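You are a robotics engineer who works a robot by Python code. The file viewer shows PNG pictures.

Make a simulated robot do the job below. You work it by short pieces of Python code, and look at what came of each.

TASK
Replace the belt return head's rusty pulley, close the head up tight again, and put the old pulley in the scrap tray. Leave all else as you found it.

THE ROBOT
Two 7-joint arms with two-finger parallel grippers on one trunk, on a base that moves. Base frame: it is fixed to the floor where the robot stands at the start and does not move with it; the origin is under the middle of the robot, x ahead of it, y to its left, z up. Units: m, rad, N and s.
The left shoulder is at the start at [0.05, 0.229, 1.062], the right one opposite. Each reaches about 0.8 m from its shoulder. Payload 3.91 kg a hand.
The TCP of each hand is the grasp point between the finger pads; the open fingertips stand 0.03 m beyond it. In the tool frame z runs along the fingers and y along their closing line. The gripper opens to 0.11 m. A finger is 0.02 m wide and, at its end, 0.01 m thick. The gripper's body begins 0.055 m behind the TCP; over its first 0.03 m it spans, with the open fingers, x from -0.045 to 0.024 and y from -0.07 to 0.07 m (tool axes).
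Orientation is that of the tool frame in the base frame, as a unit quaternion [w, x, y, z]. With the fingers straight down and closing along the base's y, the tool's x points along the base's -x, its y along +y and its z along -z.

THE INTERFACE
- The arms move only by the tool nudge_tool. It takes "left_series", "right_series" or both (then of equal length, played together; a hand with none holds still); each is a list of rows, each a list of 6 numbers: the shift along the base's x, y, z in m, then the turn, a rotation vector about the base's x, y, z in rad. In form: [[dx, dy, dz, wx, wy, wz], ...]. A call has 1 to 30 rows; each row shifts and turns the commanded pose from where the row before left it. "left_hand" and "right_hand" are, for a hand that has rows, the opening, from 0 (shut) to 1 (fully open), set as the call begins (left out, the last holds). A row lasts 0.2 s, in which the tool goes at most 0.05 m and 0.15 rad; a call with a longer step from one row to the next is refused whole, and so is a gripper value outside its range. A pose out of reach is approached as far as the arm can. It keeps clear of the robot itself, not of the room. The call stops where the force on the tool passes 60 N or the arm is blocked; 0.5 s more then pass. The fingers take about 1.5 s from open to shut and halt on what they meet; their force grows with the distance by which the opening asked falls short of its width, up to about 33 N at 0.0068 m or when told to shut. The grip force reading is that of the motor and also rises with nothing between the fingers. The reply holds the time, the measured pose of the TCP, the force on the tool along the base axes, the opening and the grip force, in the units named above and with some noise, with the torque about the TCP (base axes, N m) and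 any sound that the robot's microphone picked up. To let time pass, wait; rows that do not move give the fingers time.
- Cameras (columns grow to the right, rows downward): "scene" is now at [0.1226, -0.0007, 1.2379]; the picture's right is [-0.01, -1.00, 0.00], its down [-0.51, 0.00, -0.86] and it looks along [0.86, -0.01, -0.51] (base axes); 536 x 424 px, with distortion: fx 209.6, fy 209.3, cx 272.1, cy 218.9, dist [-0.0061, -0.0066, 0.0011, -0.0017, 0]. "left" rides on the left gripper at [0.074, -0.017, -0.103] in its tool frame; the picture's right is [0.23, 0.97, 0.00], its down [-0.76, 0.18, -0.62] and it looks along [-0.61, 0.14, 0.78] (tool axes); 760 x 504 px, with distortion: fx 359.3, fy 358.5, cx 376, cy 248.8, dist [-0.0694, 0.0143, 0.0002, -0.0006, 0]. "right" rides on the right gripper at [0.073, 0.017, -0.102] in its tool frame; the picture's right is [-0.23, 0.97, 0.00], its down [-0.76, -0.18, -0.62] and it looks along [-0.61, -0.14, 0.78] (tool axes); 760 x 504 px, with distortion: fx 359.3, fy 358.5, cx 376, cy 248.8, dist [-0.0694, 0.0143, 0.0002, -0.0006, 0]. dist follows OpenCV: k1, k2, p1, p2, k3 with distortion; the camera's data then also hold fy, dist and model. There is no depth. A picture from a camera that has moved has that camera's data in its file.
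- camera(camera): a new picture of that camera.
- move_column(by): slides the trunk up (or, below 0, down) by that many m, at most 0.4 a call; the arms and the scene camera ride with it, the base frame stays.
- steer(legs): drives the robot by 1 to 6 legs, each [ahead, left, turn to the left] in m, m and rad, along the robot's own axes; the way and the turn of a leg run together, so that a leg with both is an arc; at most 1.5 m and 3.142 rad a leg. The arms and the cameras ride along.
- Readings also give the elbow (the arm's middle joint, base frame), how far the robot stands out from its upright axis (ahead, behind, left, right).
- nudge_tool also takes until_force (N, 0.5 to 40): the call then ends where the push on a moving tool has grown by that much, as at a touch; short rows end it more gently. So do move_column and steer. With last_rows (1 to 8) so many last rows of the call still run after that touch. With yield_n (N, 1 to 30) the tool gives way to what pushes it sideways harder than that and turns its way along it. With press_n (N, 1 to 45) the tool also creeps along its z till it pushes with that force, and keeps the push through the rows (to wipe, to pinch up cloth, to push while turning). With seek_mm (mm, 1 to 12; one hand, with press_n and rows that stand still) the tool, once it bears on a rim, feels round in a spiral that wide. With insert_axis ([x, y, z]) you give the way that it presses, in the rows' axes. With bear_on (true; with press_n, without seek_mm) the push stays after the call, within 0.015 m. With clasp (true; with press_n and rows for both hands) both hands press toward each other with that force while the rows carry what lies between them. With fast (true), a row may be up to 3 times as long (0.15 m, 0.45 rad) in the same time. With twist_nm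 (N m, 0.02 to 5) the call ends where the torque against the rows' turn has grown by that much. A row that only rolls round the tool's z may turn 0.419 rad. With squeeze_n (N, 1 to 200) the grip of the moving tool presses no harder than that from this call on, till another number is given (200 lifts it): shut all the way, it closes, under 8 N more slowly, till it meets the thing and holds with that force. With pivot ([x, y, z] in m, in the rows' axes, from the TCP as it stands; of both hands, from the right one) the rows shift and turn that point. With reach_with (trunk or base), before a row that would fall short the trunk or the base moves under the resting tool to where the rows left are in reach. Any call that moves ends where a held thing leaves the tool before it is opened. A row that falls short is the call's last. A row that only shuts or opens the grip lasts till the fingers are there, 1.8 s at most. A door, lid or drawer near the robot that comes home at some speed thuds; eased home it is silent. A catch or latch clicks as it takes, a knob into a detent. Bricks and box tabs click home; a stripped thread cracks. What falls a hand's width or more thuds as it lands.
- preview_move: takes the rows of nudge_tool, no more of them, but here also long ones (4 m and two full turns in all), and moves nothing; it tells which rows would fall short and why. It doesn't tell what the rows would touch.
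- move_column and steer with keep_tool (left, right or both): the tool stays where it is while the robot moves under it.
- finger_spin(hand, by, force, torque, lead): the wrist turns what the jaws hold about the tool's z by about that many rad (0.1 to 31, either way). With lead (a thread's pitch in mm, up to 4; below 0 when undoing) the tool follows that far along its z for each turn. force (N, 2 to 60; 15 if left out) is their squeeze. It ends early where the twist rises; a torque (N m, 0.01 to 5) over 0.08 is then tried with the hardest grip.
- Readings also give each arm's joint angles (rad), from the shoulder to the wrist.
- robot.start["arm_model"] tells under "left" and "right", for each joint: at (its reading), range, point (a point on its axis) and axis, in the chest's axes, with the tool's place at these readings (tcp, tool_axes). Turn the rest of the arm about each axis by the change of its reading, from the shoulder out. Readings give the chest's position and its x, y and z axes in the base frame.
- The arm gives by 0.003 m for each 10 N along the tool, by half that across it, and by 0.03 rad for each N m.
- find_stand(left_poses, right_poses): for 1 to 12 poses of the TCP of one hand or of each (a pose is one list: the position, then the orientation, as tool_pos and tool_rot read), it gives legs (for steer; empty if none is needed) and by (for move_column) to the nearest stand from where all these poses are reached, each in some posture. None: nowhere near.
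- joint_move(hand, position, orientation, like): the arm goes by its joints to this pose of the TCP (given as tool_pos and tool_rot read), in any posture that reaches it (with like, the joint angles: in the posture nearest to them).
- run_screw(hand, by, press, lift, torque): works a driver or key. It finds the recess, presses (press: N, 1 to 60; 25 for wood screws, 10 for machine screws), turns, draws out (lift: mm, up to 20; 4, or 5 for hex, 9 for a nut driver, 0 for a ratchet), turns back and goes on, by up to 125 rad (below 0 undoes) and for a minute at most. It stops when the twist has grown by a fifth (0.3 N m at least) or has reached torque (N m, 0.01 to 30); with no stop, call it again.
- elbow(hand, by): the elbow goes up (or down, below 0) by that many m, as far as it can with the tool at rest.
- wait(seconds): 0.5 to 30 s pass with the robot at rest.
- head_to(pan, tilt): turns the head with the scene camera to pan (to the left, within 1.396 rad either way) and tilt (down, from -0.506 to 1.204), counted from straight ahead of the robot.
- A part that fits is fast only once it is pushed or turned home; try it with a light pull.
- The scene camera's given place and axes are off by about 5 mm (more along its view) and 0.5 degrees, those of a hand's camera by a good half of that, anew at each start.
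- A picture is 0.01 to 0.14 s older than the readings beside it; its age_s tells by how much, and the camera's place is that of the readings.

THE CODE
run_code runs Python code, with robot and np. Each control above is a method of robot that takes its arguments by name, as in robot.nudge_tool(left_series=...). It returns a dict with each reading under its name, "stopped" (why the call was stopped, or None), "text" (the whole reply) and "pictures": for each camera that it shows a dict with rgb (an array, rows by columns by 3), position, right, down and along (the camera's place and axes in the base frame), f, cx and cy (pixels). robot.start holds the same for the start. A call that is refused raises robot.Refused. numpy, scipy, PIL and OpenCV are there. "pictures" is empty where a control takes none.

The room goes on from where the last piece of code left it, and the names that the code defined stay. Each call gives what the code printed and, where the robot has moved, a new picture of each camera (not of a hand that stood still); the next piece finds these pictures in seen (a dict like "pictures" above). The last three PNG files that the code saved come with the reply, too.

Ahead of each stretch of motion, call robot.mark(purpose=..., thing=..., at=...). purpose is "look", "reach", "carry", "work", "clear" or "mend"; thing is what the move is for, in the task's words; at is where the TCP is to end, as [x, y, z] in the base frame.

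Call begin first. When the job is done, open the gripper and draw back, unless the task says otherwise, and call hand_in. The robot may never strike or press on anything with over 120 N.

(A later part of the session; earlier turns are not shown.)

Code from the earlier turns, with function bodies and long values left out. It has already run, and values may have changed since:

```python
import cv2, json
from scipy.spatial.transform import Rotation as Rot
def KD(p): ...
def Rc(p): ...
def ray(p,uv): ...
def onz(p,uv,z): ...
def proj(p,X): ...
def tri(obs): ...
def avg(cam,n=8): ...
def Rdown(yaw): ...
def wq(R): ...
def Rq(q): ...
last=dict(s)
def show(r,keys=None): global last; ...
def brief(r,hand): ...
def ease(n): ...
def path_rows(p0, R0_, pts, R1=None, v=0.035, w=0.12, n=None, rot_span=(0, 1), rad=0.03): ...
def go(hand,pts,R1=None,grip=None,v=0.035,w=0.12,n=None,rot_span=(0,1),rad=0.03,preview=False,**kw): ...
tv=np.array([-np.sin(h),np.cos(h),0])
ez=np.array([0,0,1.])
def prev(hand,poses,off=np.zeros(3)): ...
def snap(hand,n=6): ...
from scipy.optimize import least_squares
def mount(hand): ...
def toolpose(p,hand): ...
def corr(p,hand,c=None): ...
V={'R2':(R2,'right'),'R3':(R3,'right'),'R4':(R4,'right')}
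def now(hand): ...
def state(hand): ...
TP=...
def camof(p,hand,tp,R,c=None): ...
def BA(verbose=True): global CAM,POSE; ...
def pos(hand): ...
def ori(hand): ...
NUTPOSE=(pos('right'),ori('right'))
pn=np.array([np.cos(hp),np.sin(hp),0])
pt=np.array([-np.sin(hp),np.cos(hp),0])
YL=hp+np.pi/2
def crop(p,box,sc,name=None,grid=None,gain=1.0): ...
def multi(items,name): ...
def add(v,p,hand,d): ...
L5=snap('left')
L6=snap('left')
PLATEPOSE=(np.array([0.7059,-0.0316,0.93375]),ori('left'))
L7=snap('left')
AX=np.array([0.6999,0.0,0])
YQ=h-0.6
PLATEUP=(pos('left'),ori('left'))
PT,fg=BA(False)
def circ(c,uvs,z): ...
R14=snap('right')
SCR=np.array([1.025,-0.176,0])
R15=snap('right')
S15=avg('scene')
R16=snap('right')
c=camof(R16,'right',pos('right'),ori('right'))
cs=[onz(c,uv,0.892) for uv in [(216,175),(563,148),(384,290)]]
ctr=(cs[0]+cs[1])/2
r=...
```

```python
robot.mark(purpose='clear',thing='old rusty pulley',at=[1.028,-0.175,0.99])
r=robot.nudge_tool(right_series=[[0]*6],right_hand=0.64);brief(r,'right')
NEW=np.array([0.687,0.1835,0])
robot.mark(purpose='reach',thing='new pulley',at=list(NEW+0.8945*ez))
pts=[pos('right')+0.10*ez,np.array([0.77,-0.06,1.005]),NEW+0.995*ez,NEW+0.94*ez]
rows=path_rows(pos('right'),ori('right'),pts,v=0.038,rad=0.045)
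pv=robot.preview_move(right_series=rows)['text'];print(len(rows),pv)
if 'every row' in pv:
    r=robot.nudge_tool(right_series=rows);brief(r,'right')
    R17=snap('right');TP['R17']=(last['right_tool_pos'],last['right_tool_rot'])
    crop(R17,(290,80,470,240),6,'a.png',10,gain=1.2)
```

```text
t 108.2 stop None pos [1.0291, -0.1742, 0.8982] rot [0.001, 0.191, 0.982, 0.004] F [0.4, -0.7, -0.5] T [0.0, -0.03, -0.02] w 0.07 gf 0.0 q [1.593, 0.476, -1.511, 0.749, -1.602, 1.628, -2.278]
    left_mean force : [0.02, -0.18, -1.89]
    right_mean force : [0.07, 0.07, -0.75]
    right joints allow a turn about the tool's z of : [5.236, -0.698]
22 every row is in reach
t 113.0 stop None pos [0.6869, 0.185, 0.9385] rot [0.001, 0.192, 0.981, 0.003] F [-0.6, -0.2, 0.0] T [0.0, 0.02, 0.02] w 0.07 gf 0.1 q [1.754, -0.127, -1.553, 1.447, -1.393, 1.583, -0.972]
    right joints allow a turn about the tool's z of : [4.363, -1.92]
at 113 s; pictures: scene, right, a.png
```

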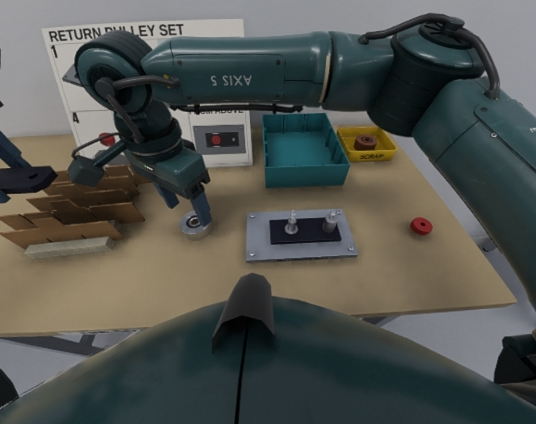

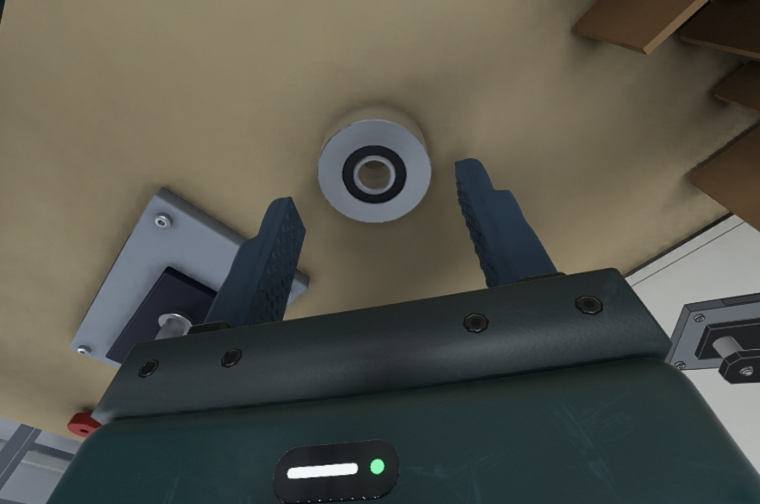

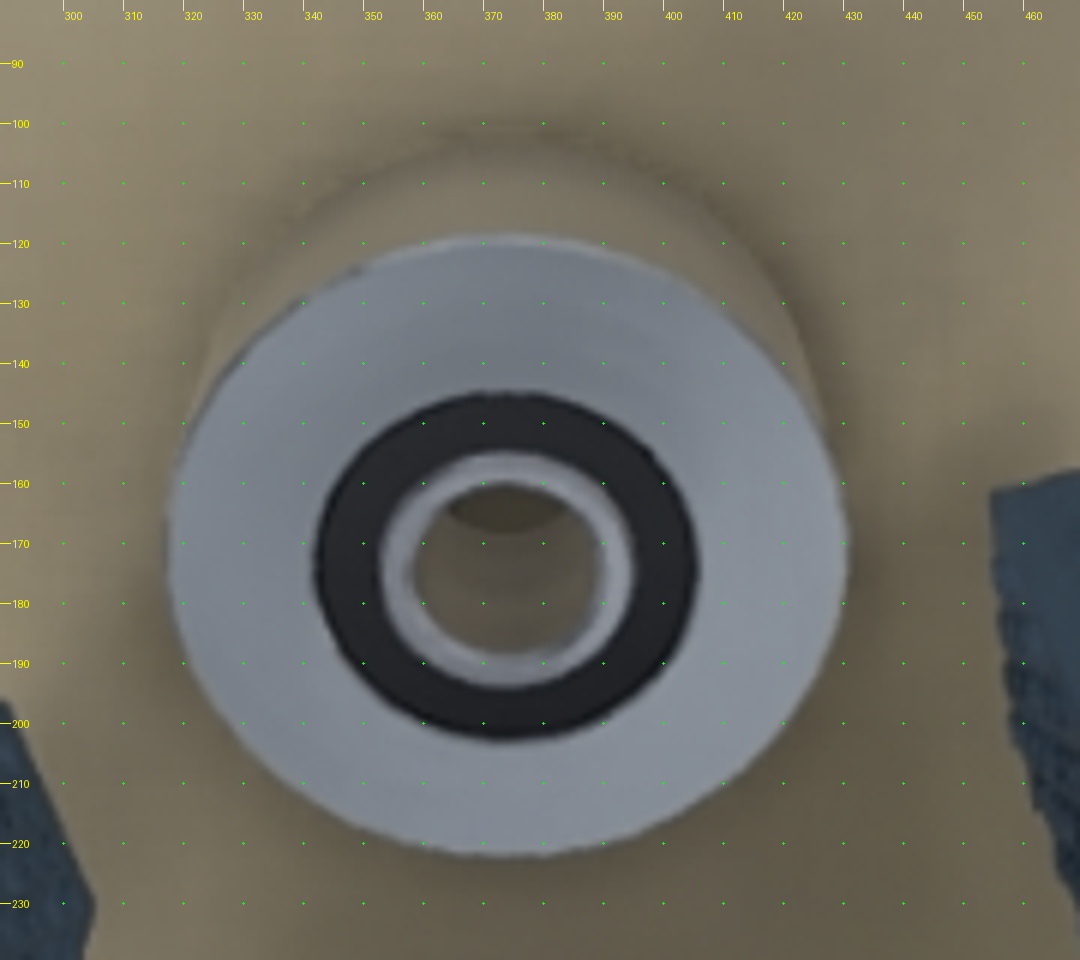

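```python
c=camof(R17,'right',pos('right'),ori('right'))
ctr,rad=circ(c,[(341.3,173),(406.2,173),(373.7,144.4),(373.7,203.3)],0.884);print(ctr,rad)
tgt=np.array([ctr[0],ctr[1]-0.0001,0.8948])
r=go('right',[tgt],v=0.014)
r=robot.nudge_tool(right_series=[[0]*6]*2,right_hand=0.0);brief(r,'right')
R18=snap('right');TP['R18']=(last['right_tool_pos'],last['right_tool_rot'])
multi([(R15,(290,120,460,290),4.5,10,1.5),(R18,(290,120,460,290),4.5,10,1.5)],'a.png')
```

```text
[0.6875 0.1842] 0.01615171591887834
t 114.2 stop None pos [0.6882, 0.1809, 0.898] rot [0.001, 0.19, 0.982, 0.004] F [0.4, -0.2, -0.8] T [0.01, -0.01, 0.0] w 0.07 gf 0.1 q [1.709, -0.117, -1.634, 1.48, -1.429, 1.499, -0.962]
    right joints allow a turn about the tool's z of : [4.014, -1.92]
t 115.2 stop None pos [0.6884, 0.181, 0.898] rot [0.001, 0.192, 0.981, 0.003] F [0.4, 0.0, -0.2] T [-0.02, 0.01, -0.01] w 0.0562 gf 32.9 q [1.709, -0.115, -1.634, 1.48, -1.431, 1.499, -0.962]
    left_mean force : [0.0, -0.25, -1.38]
    right_mean force : [0.05, 0.2, 0.08]
    right joints allow a turn about the tool's z of : [4.014, -1.92]
at 115 s; pictures: scene, right, a.png
```

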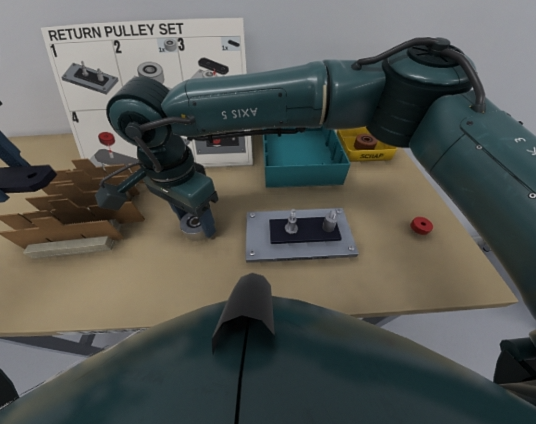

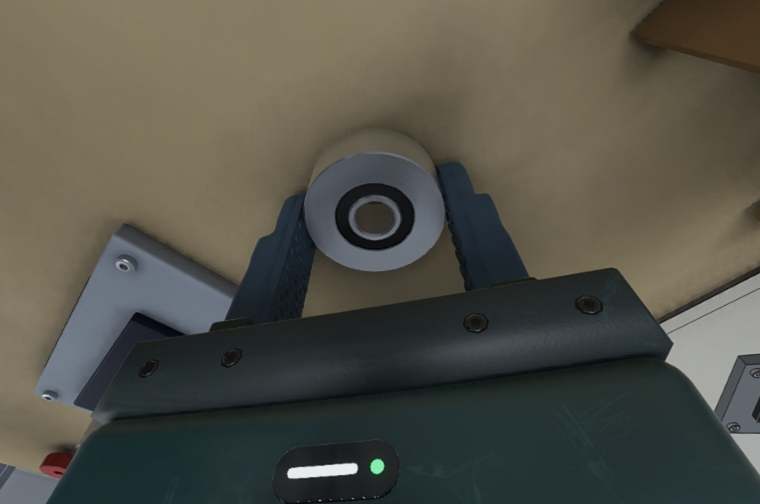

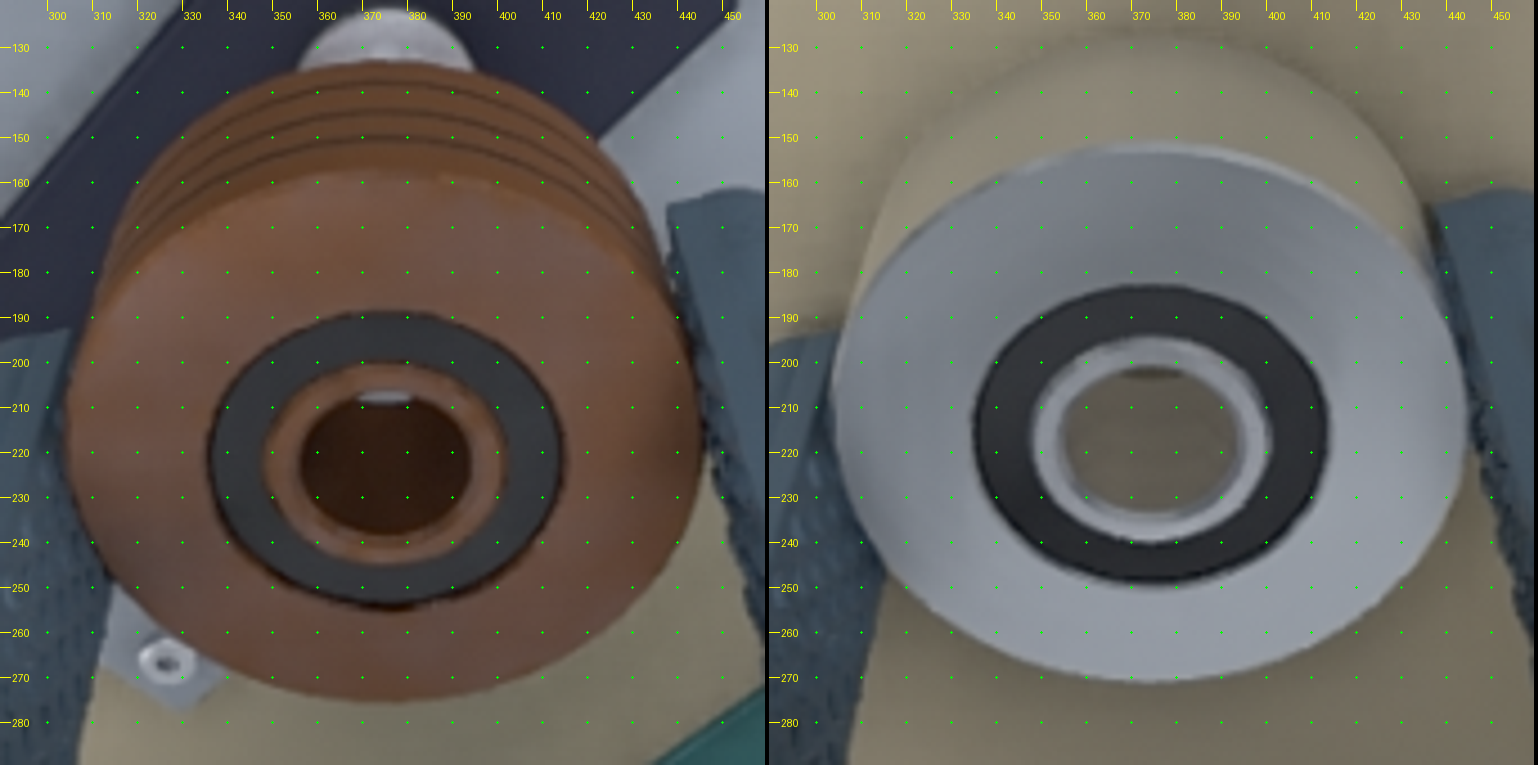

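```python
from scipy.ndimage import map_coordinates, gaussian_filter
def toolcam(p,hand): return camof(p,hand,np.zeros(3),Rot.identity())
def edgepts(p,c,C,rad,sign,span=3,angs=None,chan=None):
    g=p['rgb'].mean(2) if chan is None else p['rgb']@np.array(chan)
    angs=np.linspace(0,2*np.pi,90,endpoint=False) if angs is None else angs
    U=proj(c,C+rad*np.c_[np.cos(angs),np.sin(angs),0*angs]);U2=proj(c,C+1.02*rad*np.c_[np.cos(angs),np.sin(angs),0*angs])
    N=(U2-U);N/=np.linalg.norm(N,axis=1)[:,None];t=np.arange(-span,span+.01,.1);out=[]
    for u,n in zip(U,N):
        v=map_coordinates(g,[u[1]+t*n[1],u[0]+t*n[0]],order=1);d=sign*np.gradient(gaussian_filter(v,5));out.append(u+n*t[np.argmax(d)])
    return np.array(out)
def fitcirc(p,c,C,rad,sign,**k):
    C=np.array(C,float)
    for it in range(3):
        E=edgepts(p,c,C,rad,sign,**k);xy,rad=circ(c,E,C[2]);C[:2]=xy
    return C,rad
for nm,p,uv,zs in (('old14',R14,(375,222),(0.0105,)),('old15',R15,(375,222),(0.0105,)),('new',R18,(374.3,217),(0.0125,0.0135,0.0145))):
    c=toolcam(p,'right')
    for z in zs:
        ang=np.linspace(-2.3,2.3,70)
        print(nm,fitcirc(p,c,onz(c,uv,z),0.016,1,angs=ang,chan=[1,0,0]),fitcirc(p,c,onz(c,uv,z),0.0108,-1,angs=ang,chan=[1,0,0]))
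c=camof(R17,'right',np.array(TP['R17'][0]),Rq(TP['R17'][1]));print(fitcirc(R17,c,[0.6875,0.1842,0.884],0.016,1))
c=camof(R18,'right',np.array(TP['R18'][0]),Rq(TP['R18'][1]));print(fitcirc(R18,c,onz(c,(374.3,217),0.884),0.016,1))
for v in ('R2','R3','L3'): print(v,fitcirc(V[v][0],CAM[v],PT['new'],0.016,1,span=2))
multi([(R18,(20,210,150,410),4,10,1.3),(R17,(60,175,190,365),4,10,1.3)],'a.png')
```

```text
old14 (array([-0.0002,  0.0002,  0.0105]), np.float64(0.016073696937185442)) (array([0.0001, 0.0002, 0.0105]), np.float64(0.010568582006460056))
old15 (array([-0.0002,  0.0001,  0.0105]), np.float64(0.016046017163484996)) (array([0.0001, 0.0002, 0.0105]), np.float64(0.010483189862969648))
new (array([0.0012, 0.0001, 0.0125]), np.float64(0.016035585984171923)) (array([0.0015, 0.0001, 0.0125]), np.float64(0.010510157114532149))
new (array([ 0.0005, -0.    ,  0.0135]), np.float64(0.016167515665018794)) (array([ 0.0009, -0.    ,  0.0135]), np.float64(0.010598063160477544))
new (array([-0.0001, -0.0002,  0.0145]), np.float64(0.016300947007697925)) (array([ 0.0002, -0.0002,  0.0145]), np.float64(0.010685095004092279))
(array([0.6876, 0.1843, 0.884 ]), np.float64(0.016024338006955845))
(array([0.6883, 0.181 , 0.884 ]), np.float64(0.016275574990756617))
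R2 (array([0.6873, 0.184 , 0.8841]), np.float64(0.015945784100279074))
R3 (array([0.6874, 0.1836, 0.8841]), np.float64(0.01595731127732002))
L3 (array([0.6873, 0.1835, 0.8841]), np.float64(0.015817357523922788))
at 115 s; pictures: a.png
```

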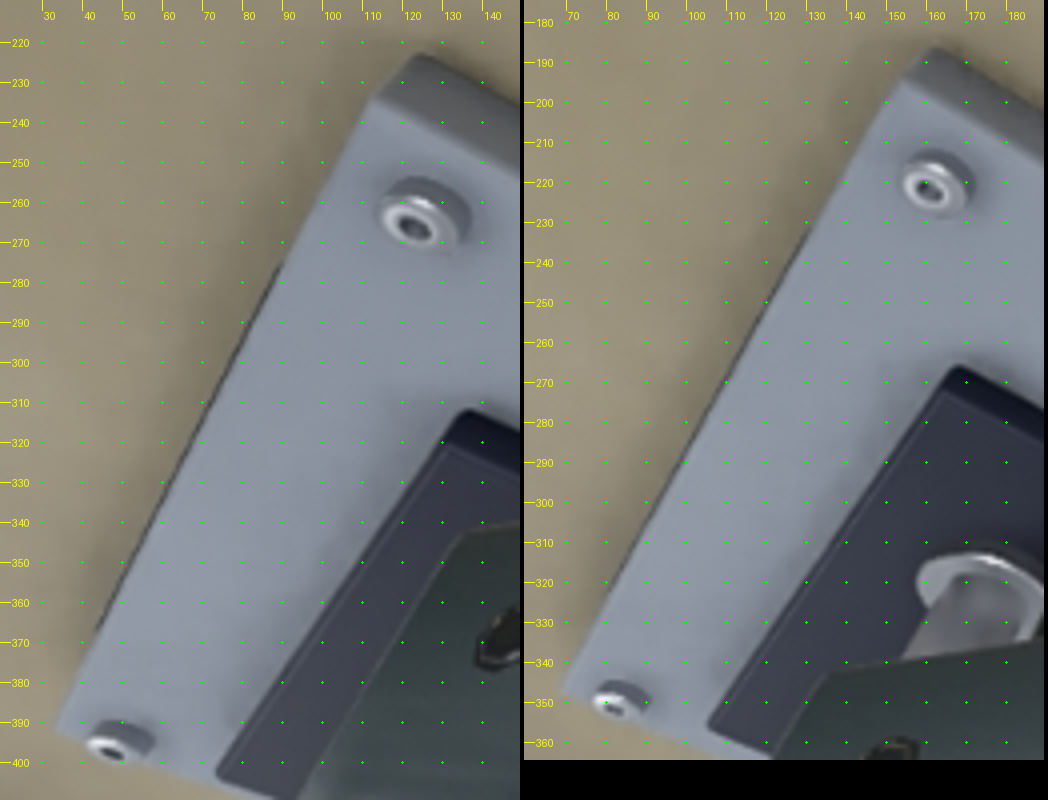

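```python
INH=np.array([0.0013,0.0001,0.0124])
T=AX-Rdown(YQ).apply(INH*[1,1,0])
robot.mark(purpose='carry',thing='new pulley',at=list(T+0.921*ez))
r=go('right',[pos('right')+0.085*ez,T+0.05*tv+1.0*ez,T+0.999*ez,T+0.978*ez],v=0.03,rad=0.04)
R19=snap('right');TP['R19']=(last['right_tool_pos'],last['right_tool_rot'])
crop(R19,(190,30,560,300),4,'a.png',10,gain=1.5)
```

```text
t 118.0 stop None pos [0.6991, 0.0002, 0.9778] rot [0.001, 0.192, 0.981, 0.003] F [0.0, -0.2, -1.8] T [0.02, -0.04, -0.01] w 0.0562 gf 32.9 q [1.813, 0.469, -1.468, 2.025, -1.285, 1.658, -0.97]
    right joints allow a turn about the tool's z of : [4.887, -2.094]
at 118 s; pictures: scene, right, a.png
```

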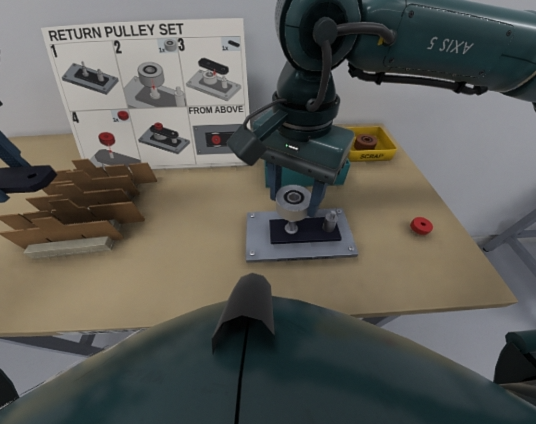

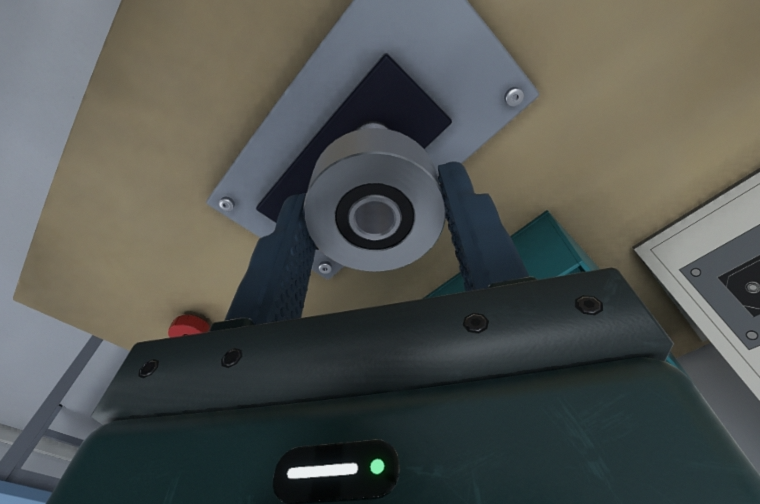

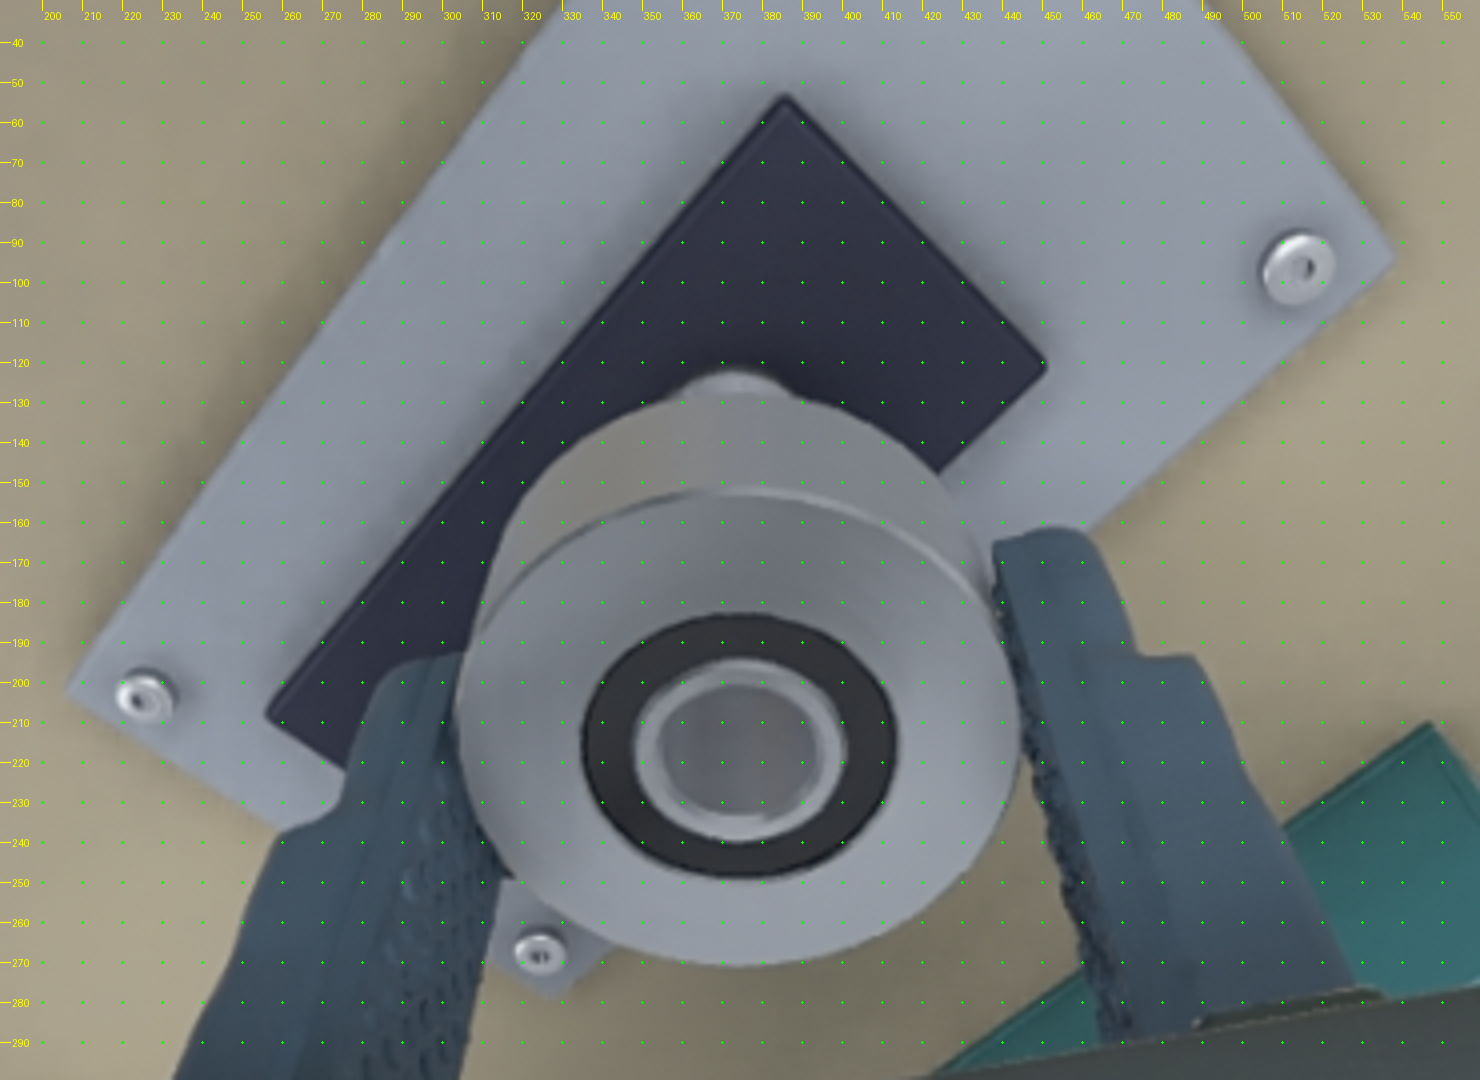

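```python
def patch(p,c,X,half=0.008,n=48):
    t=np.linspace(-half,half,n);gx,gy=np.meshgrid(t,t);U=proj(c,X+np.c_[gx.ravel(),gy.ravel(),0*gx.ravel()])
    g=p['rgb']@np.array([-0.3,0.3,1.0])
    return map_coordinates(g,[U[:,1],U[:,0]],order=1,mode='nearest').reshape(n,n).astype(np.float32)
def locate(p,hand,tp0,R0_,ref,marks,half=0.007,verbose=False):
    tp,R=np.array(tp0,float),R0_;n=48;px=2*half/(n-1)
    for it in range(3):
        c=camof(p,hand,tp,R);ob=[]
        for X in marks:
            A=patch(V[ref][0],CAM[ref],X,half,n);m=14;B=patch(p,c,X,half+m*px,n+2*m)
            M=cv2.matchTemplate(B,A,cv2.TM_CCOEFF_NORMED);j,i=np.unravel_index(M.argmax(),M.shape)
            if M.max()<0.7 or min(i,j)==0 or max(i,j)==2*m: continue
            di=0.5*(M[j,i-1]-M[j,i+1])/(M[j,i-1]-2*M[j,i]+M[j,i+1]);dj=0.5*(M[j-1,i]-M[j+1,i])/(M[j-1,i]-2*M[j,i]+M[j+1,i])
            ob.append((X,proj(c,X+[(i+di-m)*px,(j+dj-m)*px,0])[0],M.max()))
        def res(x):
            cc=camof(p,hand,np.array(tp0)+x[:3],Rot.from_rotvec(x[3:])*R0_)
            return np.r_[np.ravel([proj(cc,X)[0]-uv for X,uv,_ in ob])/0.2,x[:3]/0.0007,x[3:]/0.002]
        o=least_squares(res,np.zeros(6),x_scale=0.001,loss='soft_l1',f_scale=2);tp=np.array(tp0)+o.x[:3];R=Rot.from_rotvec(o.x[3:])*R0_
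    if verbose: print('  n',len(ob),'res',np.round(res(o.x)[:-6]*0.2,1))
    return tp,R
c=CAM['R12']
print(tri([(CAM['R12'],(390,54.5)),(CAM['R4'],(336.5,50.5)),(CAM['R3'],(475,33)),(CAM['R2'],(480.5,123.7))]))
K1=onz(c,(390,55),0.874);K2=onz(c,(456,122.5),0.874)
MK=[PT['sBL'],PT['BL'],PT['sFR'],PT['FR'],K1,K2]
def loc(v,p,extra=[]): return locate(p,'right',TP[v][0],Rq(TP[v][1]),'R12',MK+extra,verbose=True)
for v,p,inh in (('R14',R14,[-0.0002,0.00015,0.0105]),('R15',R15,[-0.0002,0.00015,0.0105]),('R19',R19,INH)):
    tp,R=loc(v,p);print(v,tp,R.apply([0,0,1]),'pulley top centre',tp+R.apply(inh))
c=toolcam(R19,'right');print(fitcirc(R19,c,onz(c,(374.3,217),0.0125),0.016,1,angs=ang,chan=[1,0,0]))
```

```text
(array([0.6657, 0.0329, 0.8761]), [array([ 0. , -0.7]), array([-0.1, -0.5]), array([-0.2, -0.3]), array([-0.3,  0.7])])
  n 6 res [ 0.1  0.4 -0.   0.  -0.2  0.4  0.4 -0.1  0.2 -0.2 -1.1 -0.6]
R14 [0.6998 0.     0.9185] [ 0.0036  0.0054 -1.    ] pulley top centre [0.7001 0.0001 0.908 ]
  n 6 res [-0.  -0.1  0.1  0.   0.1 -0.  -0.1  0.  -0.  -0.  -0.1  0.2]
R15 [ 0.6997 -0.0006  0.9789] [ 0.0035  0.005  -1.    ] pulley top centre [ 0.7    -0.0005  0.9684]
  n 6 res [-0.1 -0.1  0.  -0.  -0.  -0.   0.1  0.   0.1  0.  -0.   0.2]
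R19 [0.7006 0.0006 0.9773] [ 0.0039  0.0057 -1.    ] pulley top centre [0.6994 0.0013 0.9649]
(array([0.0012, 0.0001, 0.0125]), np.float64(0.01599214967495643))
at 118 s; pictures: none, as the robot has not moved
```

```python
r=robot.nudge_tool(right_series=[[0.00015,-0.0003,-0.005,0,0,0]]*4+[[0,0,-0.005,0,0,0]],until_force=5);brief(r,'right')
R20=snap('right');TP['R20']=(last['right_tool_pos'],last['right_tool_rot'])
tp,R=loc('R20',R20);print(tp,R.apply([0,0,1]),'pulley top centre',tp+R.apply(INH))
```

```text
t 119.4 stop None pos [0.7004, -0.0004, 0.9524] rot [0.0, 0.19, 0.982, 0.004] F [-1.2, 0.5, -1.2] T [0.01, 0.01, 0.0] w 0.0562 gf 32.4 q [1.768, 0.476, -1.503, 2.053, -1.346, 1.623, -0.962]
    right joints allow a turn about the tool's z of : [4.712, -2.094]
  n 6 res [ 0.   0.1 -0.   0.1 -0.2  0.   0.1  0.   0.2 -0.  -0.2 -0.2]
[ 0.7007 -0.0006  0.9521] [ 0.0015  0.0068 -1.    ] pulley top centre [0.6995 0.0001 0.9397]
at 119 s; pictures: scene, right
```

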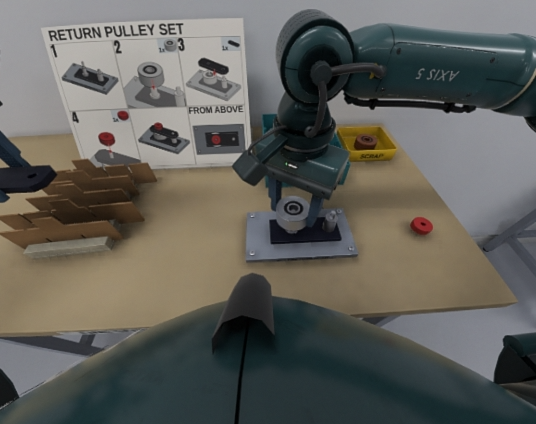

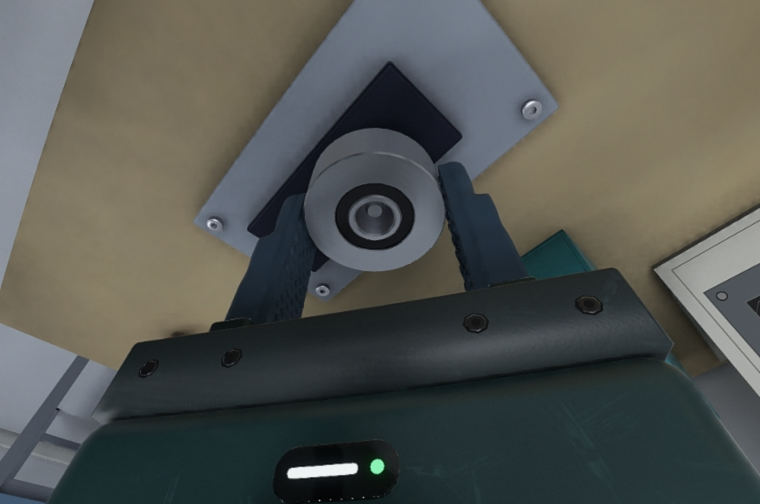

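```python
r=robot.nudge_tool(right_series=[[0.0004,-0.0001,-0.003,0,0,0]]+[[0,0,-0.003,0,0,0]]*8+[[0,0,-0.002,0,0,0]]*5,until_force=8);brief(r,'right')
R21=snap('right');TP['R21']=(last['right_tool_pos'],last['right_tool_rot'])
tp,R=loc('R21',R21);print(tp,R.apply([0,0,1]),'pulley top centre',tp+R.apply(INH))
multi([(R14,(290,120,460,290),4.5,10,1.5),(R21,(290,120,460,290),4.5,10,1.5)],'a.png')
```

```text
t 122.9 stop stopped in row 14 (right hand): the force on the tool changed by as much as was asked; the commanded pose now lies on the row's line, as far along as the tool got pos [0.7004, -0.0012, 0.9199] rot [0.0, 0.19, 0.982, 0.004] F [-0.4, -0.2, 0.0] T [-0.01, -0.03, 0.01] w 0.0562 gf 33.6 q [1.709, 0.482, -1.548, 2.075, -1.424, 1.581, -0.953]
    right joints allow a turn about the tool's z of : [4.014, -1.92]
    stopped in row 14 (right hand) : the force on the tool changed by as much as was asked; the commanded pose now lies on the row's line, as far along as the tool got
  n 6 res [ 0.2  0.3 -0.1  0.1 -0.3  0.4  0.3 -0.1  0.3 -0.1 -0.7 -0.7]
[ 0.7009 -0.0009  0.9202] [ 0.0018  0.0065 -1.    ] pulley top centre [ 0.6997 -0.0002  0.9078]
at 123 s; pictures: scene, right, a.png
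```

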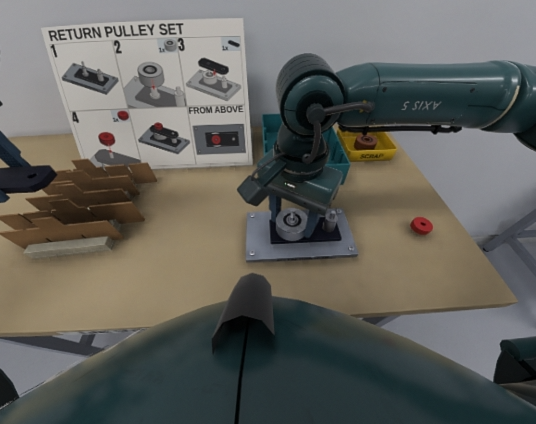

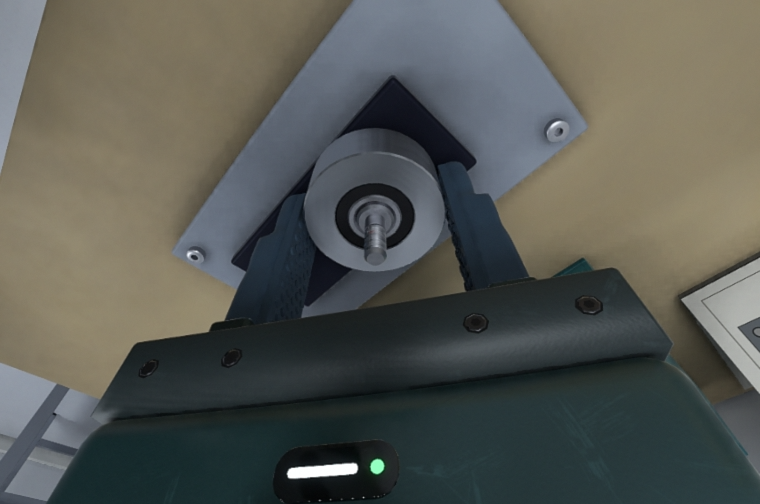

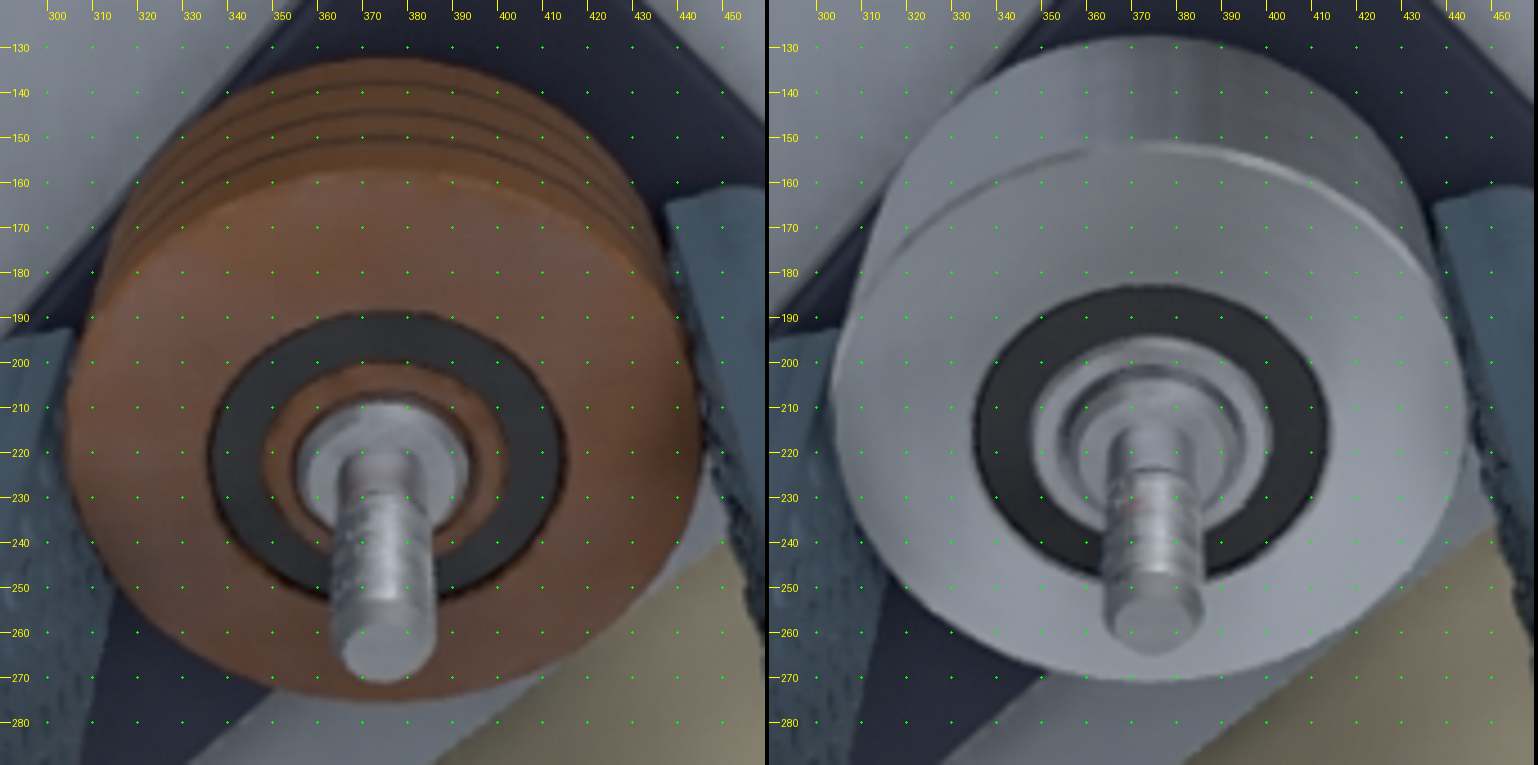

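```python
NP=onz(CAM['R10'],(376.3,143),0.8775);print(NP,NUTPOSE[0]);NP[2]=0
robot.mark(purpose='clear',thing='new pulley',at=list(AX+0.99*ez))
r=robot.nudge_tool(right_series=[[0]*6],right_hand=0.62);brief(r,'right')
rr=path_rows(pos('right'),ori('right'),[pos('right')+0.075*ez,NP+0.99*ez,NP+0.94*ez],Rdown(YQ),n=15,rad=0.03)
lr=path_rows(pos('left'),ori('left'),[PLATEUP[0]+0.07*ez+0.2*pt,PLATEUP[0]+0.035*ez,PLATEUP[0]+0.002*ez],n=17,rad=0.04)
lr=[[0]*6]*3+lr;rr=rr+[[0]*6]*5
pv=robot.preview_move(left_series=lr,right_series=rr)['text'];print(pv,np.abs(lr).max(0),np.abs(rr).max(0))
if 'every row' in pv:
    robot.mark(purpose='carry',thing='top plate of the belt return head',at=list(PLATEPOSE[0]))
    r=robot.nudge_tool(left_series=lr,right_series=rr);brief(r,'left');brief(r,'right')
    L8=snap('left');TP['L8']=(last['left_tool_pos'],last['left_tool_rot'])
    R22=snap('right');TP['R22']=(last['right_tool_pos'],last['right_tool_rot'])
    multi([(L7,(270,0,540,330),3,10,1.5),(L8,(270,0,540,330),3,10,1.5)],'a.png')
```

```text
[ 0.7521 -0.2495  0.8775] [ 0.7531 -0.2497  0.8928]
t 123.4 stop None pos [0.7005, -0.0012, 0.9198] rot [0.0, 0.19, 0.982, 0.004] F [-0.3, -0.4, -1.0] T [-0.03, 0.0, -0.03] w 0.0683 gf 0.1 q [1.709, 0.482, -1.55, 2.075, -1.426, 1.581, -0.953]
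    left_mean force : [0.15, 0.2, -1.66]
    right_mean force : [-0.03, 0.09, 0.15]
    right joints allow a turn about the tool's z of : [4.014, -1.92]
every row is in reach [0.0068 0.032  0.0154 0.     0.     0.    ] [0.006  0.0291 0.0217 0.0007 0.0001 0.0007]
t 127.8 stop None pos [0.7045, -0.0339, 0.9666] rot [0.002, 0.777, -0.629, 0.0] F [-0.2, -0.6, -1.9] T [0.0, -0.01, -0.02] w 0.0439 gf 32.9 q [2.19, -0.026, -1.866, 1.669, -0.948, 1.257, -0.066]
    left joints allow a turn about the tool's z of : [3.142, -2.618]
    right joints allow a turn about the tool's z of : [4.538, -1.222]
t 127.8 stop None pos [0.7517, -0.2484, 0.9423] rot [0.002, 0.196, 0.981, 0.0] F [0.7, -0.6, 0.5] T [-0.05, -0.01, 0.0] w 0.0683 gf 0.0 q [1.682, 1.328, -1.438, 2.208, -1.407, 1.745, -1.644]
    left joints allow a turn about the tool's z of : [3.142, -2.618]
    right joints allow a turn about the tool's z of : [4.538, -1.222]
at 128 s; pictures: scene, right, left, a.png
```

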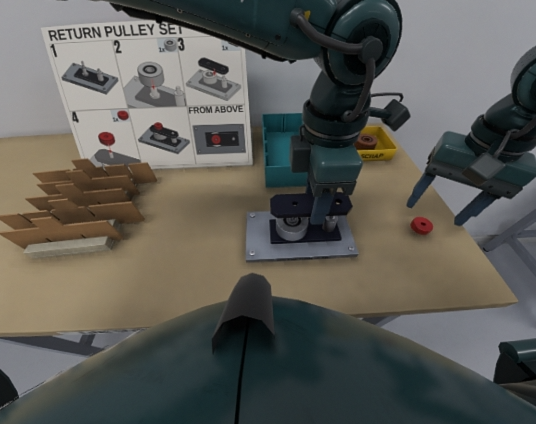

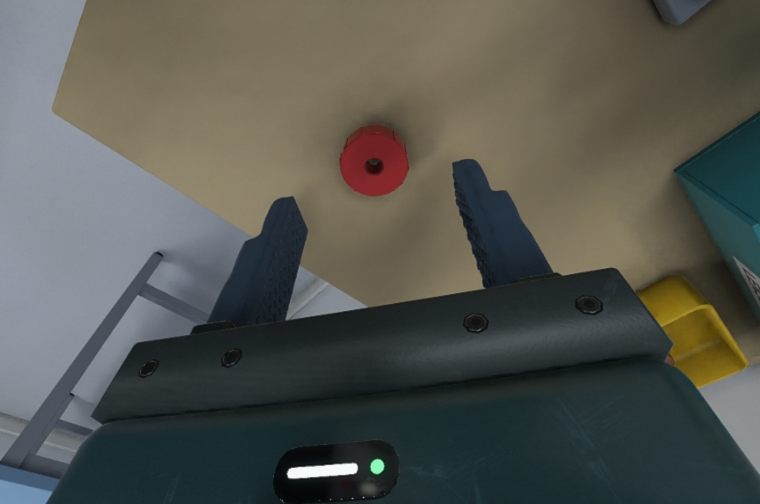

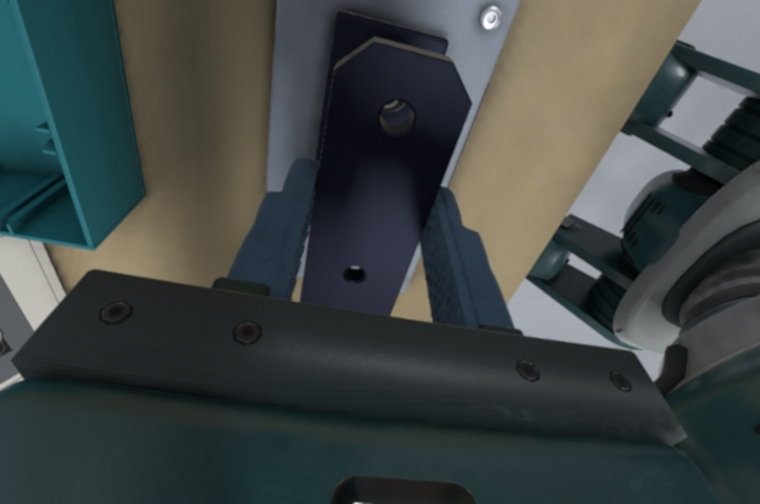

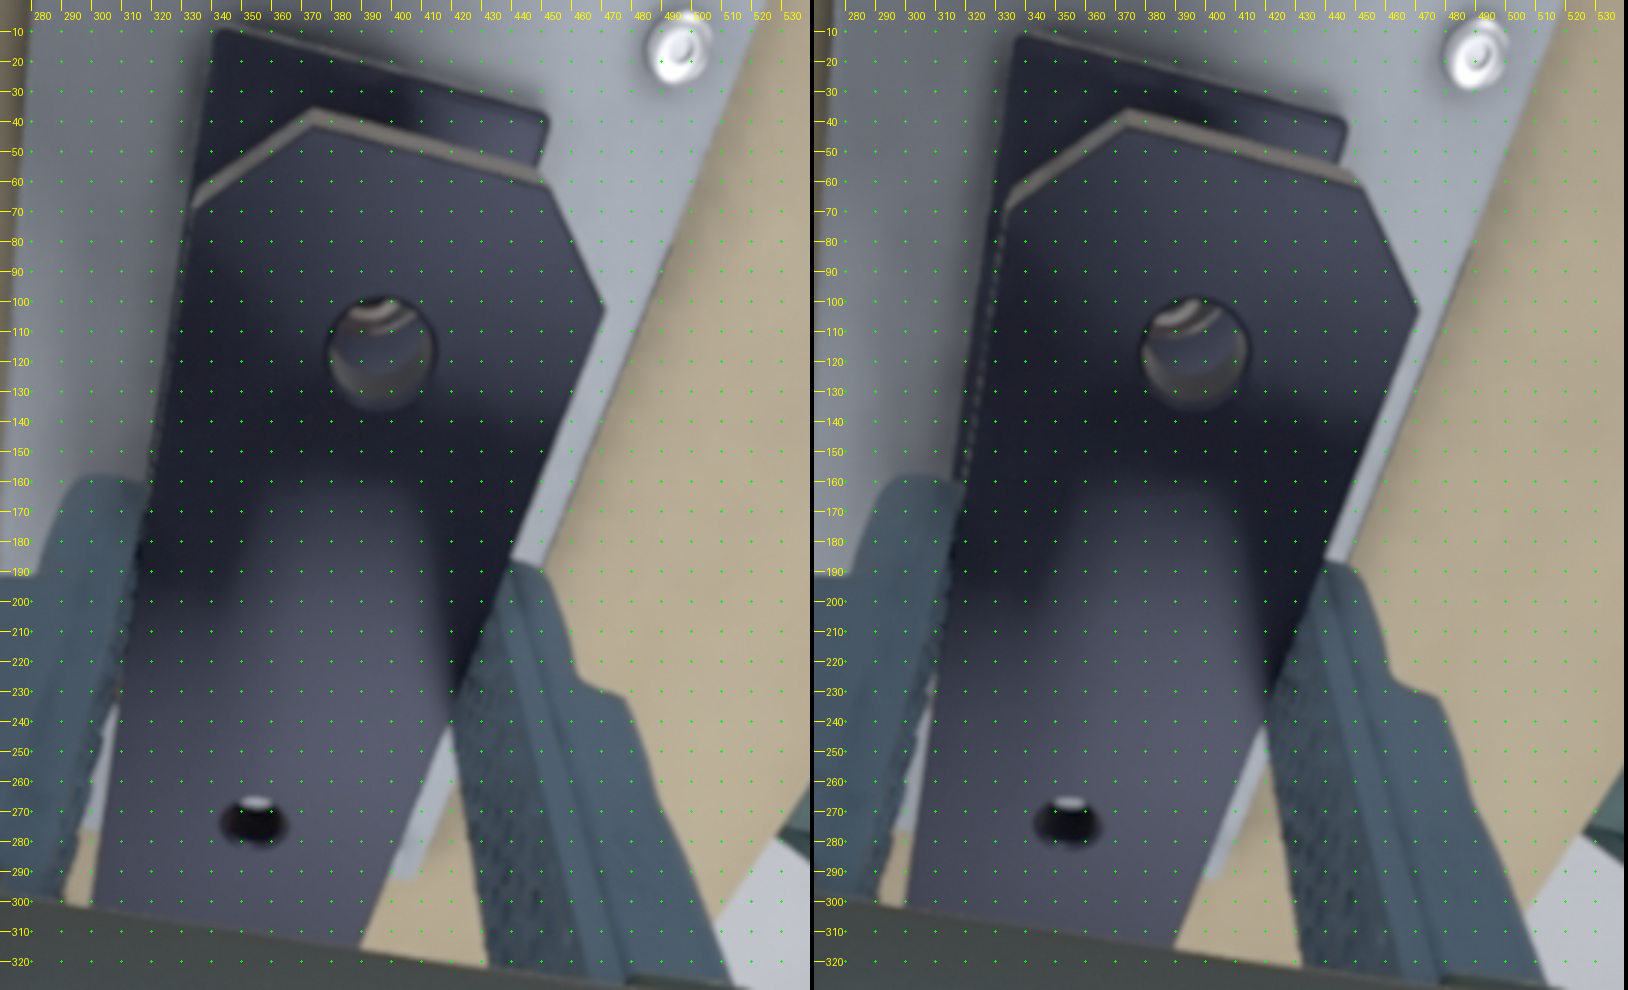

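```python
c=CAM['L4']
K3=onz(c,(343.5,7),0.876);K4=onz(c,(450,35),0.876)
MKL=[PT['sFR'],K4,K3+0.003*pt]
def locL(v,p,ex=[]): return locate(p,'left',TP[v][0],Rq(TP[v][1]),'L4',MKL+ex,half=0.006,verbose=True)
LL={}
for v,p in (('L5',L5),('L6',L6),('L7',L7),('L8',L8)):
    LL[v]=locL(v,p,[PT['FL']+0.003*pt-0.002*pn] if v in('L7','L8') else []);tp,R=LL[v];print(v,tp,(R*Rdown(YL).inv()).as_rotvec())
tp,R=LL['L6'];HS=R.inv().apply(AX+0.9095*ez-tp);HP=R.inv().apply(PT['pin']*[1,1,0]+0.9095*ez-tp)
for v in LL: tp,R=LL[v];print(v,tp+R.apply(HS),tp+R.apply(HP))
```

```text
n 3 res [ 0.3  0.1 -0.3 -0.2 -0.   0.1]
L5 [ 0.7073 -0.0312  0.9342] [-0.0035  0.0023 -0.0023]
  n 3 res [ 0.2  0.1 -0.3 -0.2 -0.   0.1]
L6 [ 0.7071 -0.0314  0.9344] [-0.0035  0.0023 -0.0025]
  n 4 res [ 0.1  0.   0.   0.1 -0.1 -0.   0.1 -0.1]
L7 [ 0.7066 -0.0312  0.9654] [-0.005   0.0017 -0.002 ]
  n 4 res [ 0.1 -0.3 -0.   0.1  0.   0.1 -0.1 -0.1]
L8 [ 0.705  -0.0331  0.9663] [-0.0037  0.0012 -0.0036]
L5 [0.7001 0.0001 0.9093] [ 0.7148 -0.0684  0.9093]
L6 [0.6999 0.     0.9095] [ 0.7146 -0.0685  0.9095]
L7 [0.6994 0.0001 0.9405] [ 0.7142 -0.0684  0.9406]
L8 [ 0.6978 -0.0017  0.9414] [ 0.7125 -0.0702  0.9415]
at 128 s; pictures: none, as the robot has not moved
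```

```python
r=robot.nudge_tool(left_series=[[0.001,0.00085,-0.003,0,0,0]]*2);brief(r,'left')
L9=snap('left');TP['L9']=(last['left_tool_pos'],last['left_tool_rot'])
tp,R=locL('L9',L9,[PT['FL']+0.003*pt-0.002*pn]);print(tp,tp+R.apply(HS),tp+R.apply(HP))
```

```text
t 128.7 stop None pos [0.7078, -0.03, 0.9614] rot [0.002, 0.777, -0.629, 0.0] F [-0.4, -0.1, -1.6] T [-0.04, 0.0, 0.01] w 0.0439 gf 33.1 q [2.18, -0.024, -1.876, 1.669, -0.958, 1.25, -0.072]
    left joints allow a turn about the tool's z of : [2.967, -2.793]
  n 4 res [ 0.1  0.  -0.1  0.1 -0.1 -0.1  0.1 -0.1]
[ 0.7082 -0.0304  0.9614] [0.701  0.001  0.9365] [ 0.7157 -0.0675  0.9366]
at 129 s; pictures: scene, left
```

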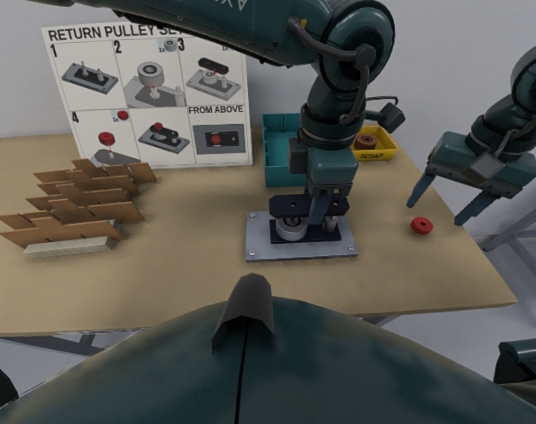

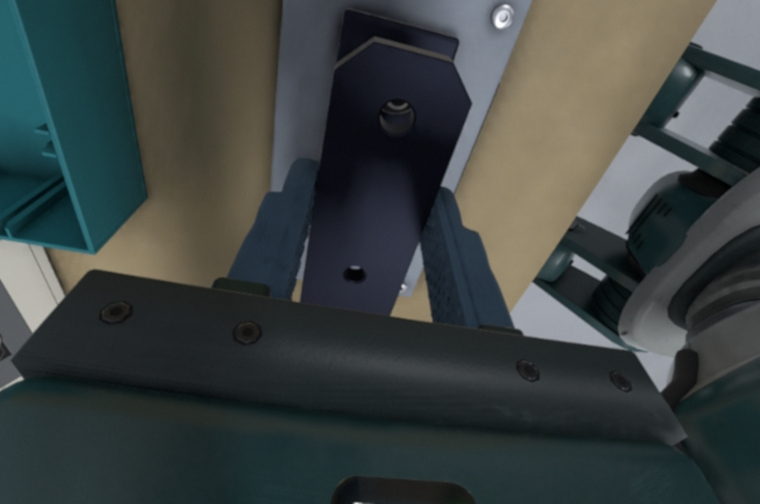

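```python
r=robot.nudge_tool(left_series=[[-0.0009,-0.0009,-0.0015,0,0,0]]+[[0,0,-0.002,0,0,0]]*3+[[0,0,-0.003,0,0,0]]*5+[[0,0,-0.002,0,0,0]]*5,until_force=6);brief(r,'left')
L10=snap('left');TP['L10']=(last['left_tool_pos'],last['left_tool_rot'])
tp,R=locL('L10',L10);print(tp,tp+R.apply(HS),tp+R.apply(HP))
multi([(L6,(270,0,540,330),3,10,1.5),(L10,(270,0,540,330),3,10,1.5)],'a.png')
```

```text
t 131.9 stop stopped in row 14 (left hand): the force on the tool changed by as much as was asked; the commanded pose now lies on the row's line, as far along as the tool got pos [0.7078, -0.0309, 0.9335] rot [0.002, 0.777, -0.629, -0.001] F [-1.8, -3.2, 0.2] T [0.05, 0.0, 0.0] w 0.0439 gf 32.7 q [2.142, -0.038, -1.913, 1.693, -1.002, 1.194, -0.045]
    left joints allow a turn about the tool's z of : [2.967, -2.793]
    stopped in row 14 (left hand) : the force on the tool changed by as much as was asked; the commanded pose now lies on the row's line, as far along as the tool got
  n 3 res [ 0.3 -0.1 -0.3  0.   0.   0.1]
[ 0.7071 -0.0311  0.9343] [0.6998 0.0003 0.9095] [ 0.7145 -0.0682  0.9094]
at 132 s; pictures: scene, left, a.png
```

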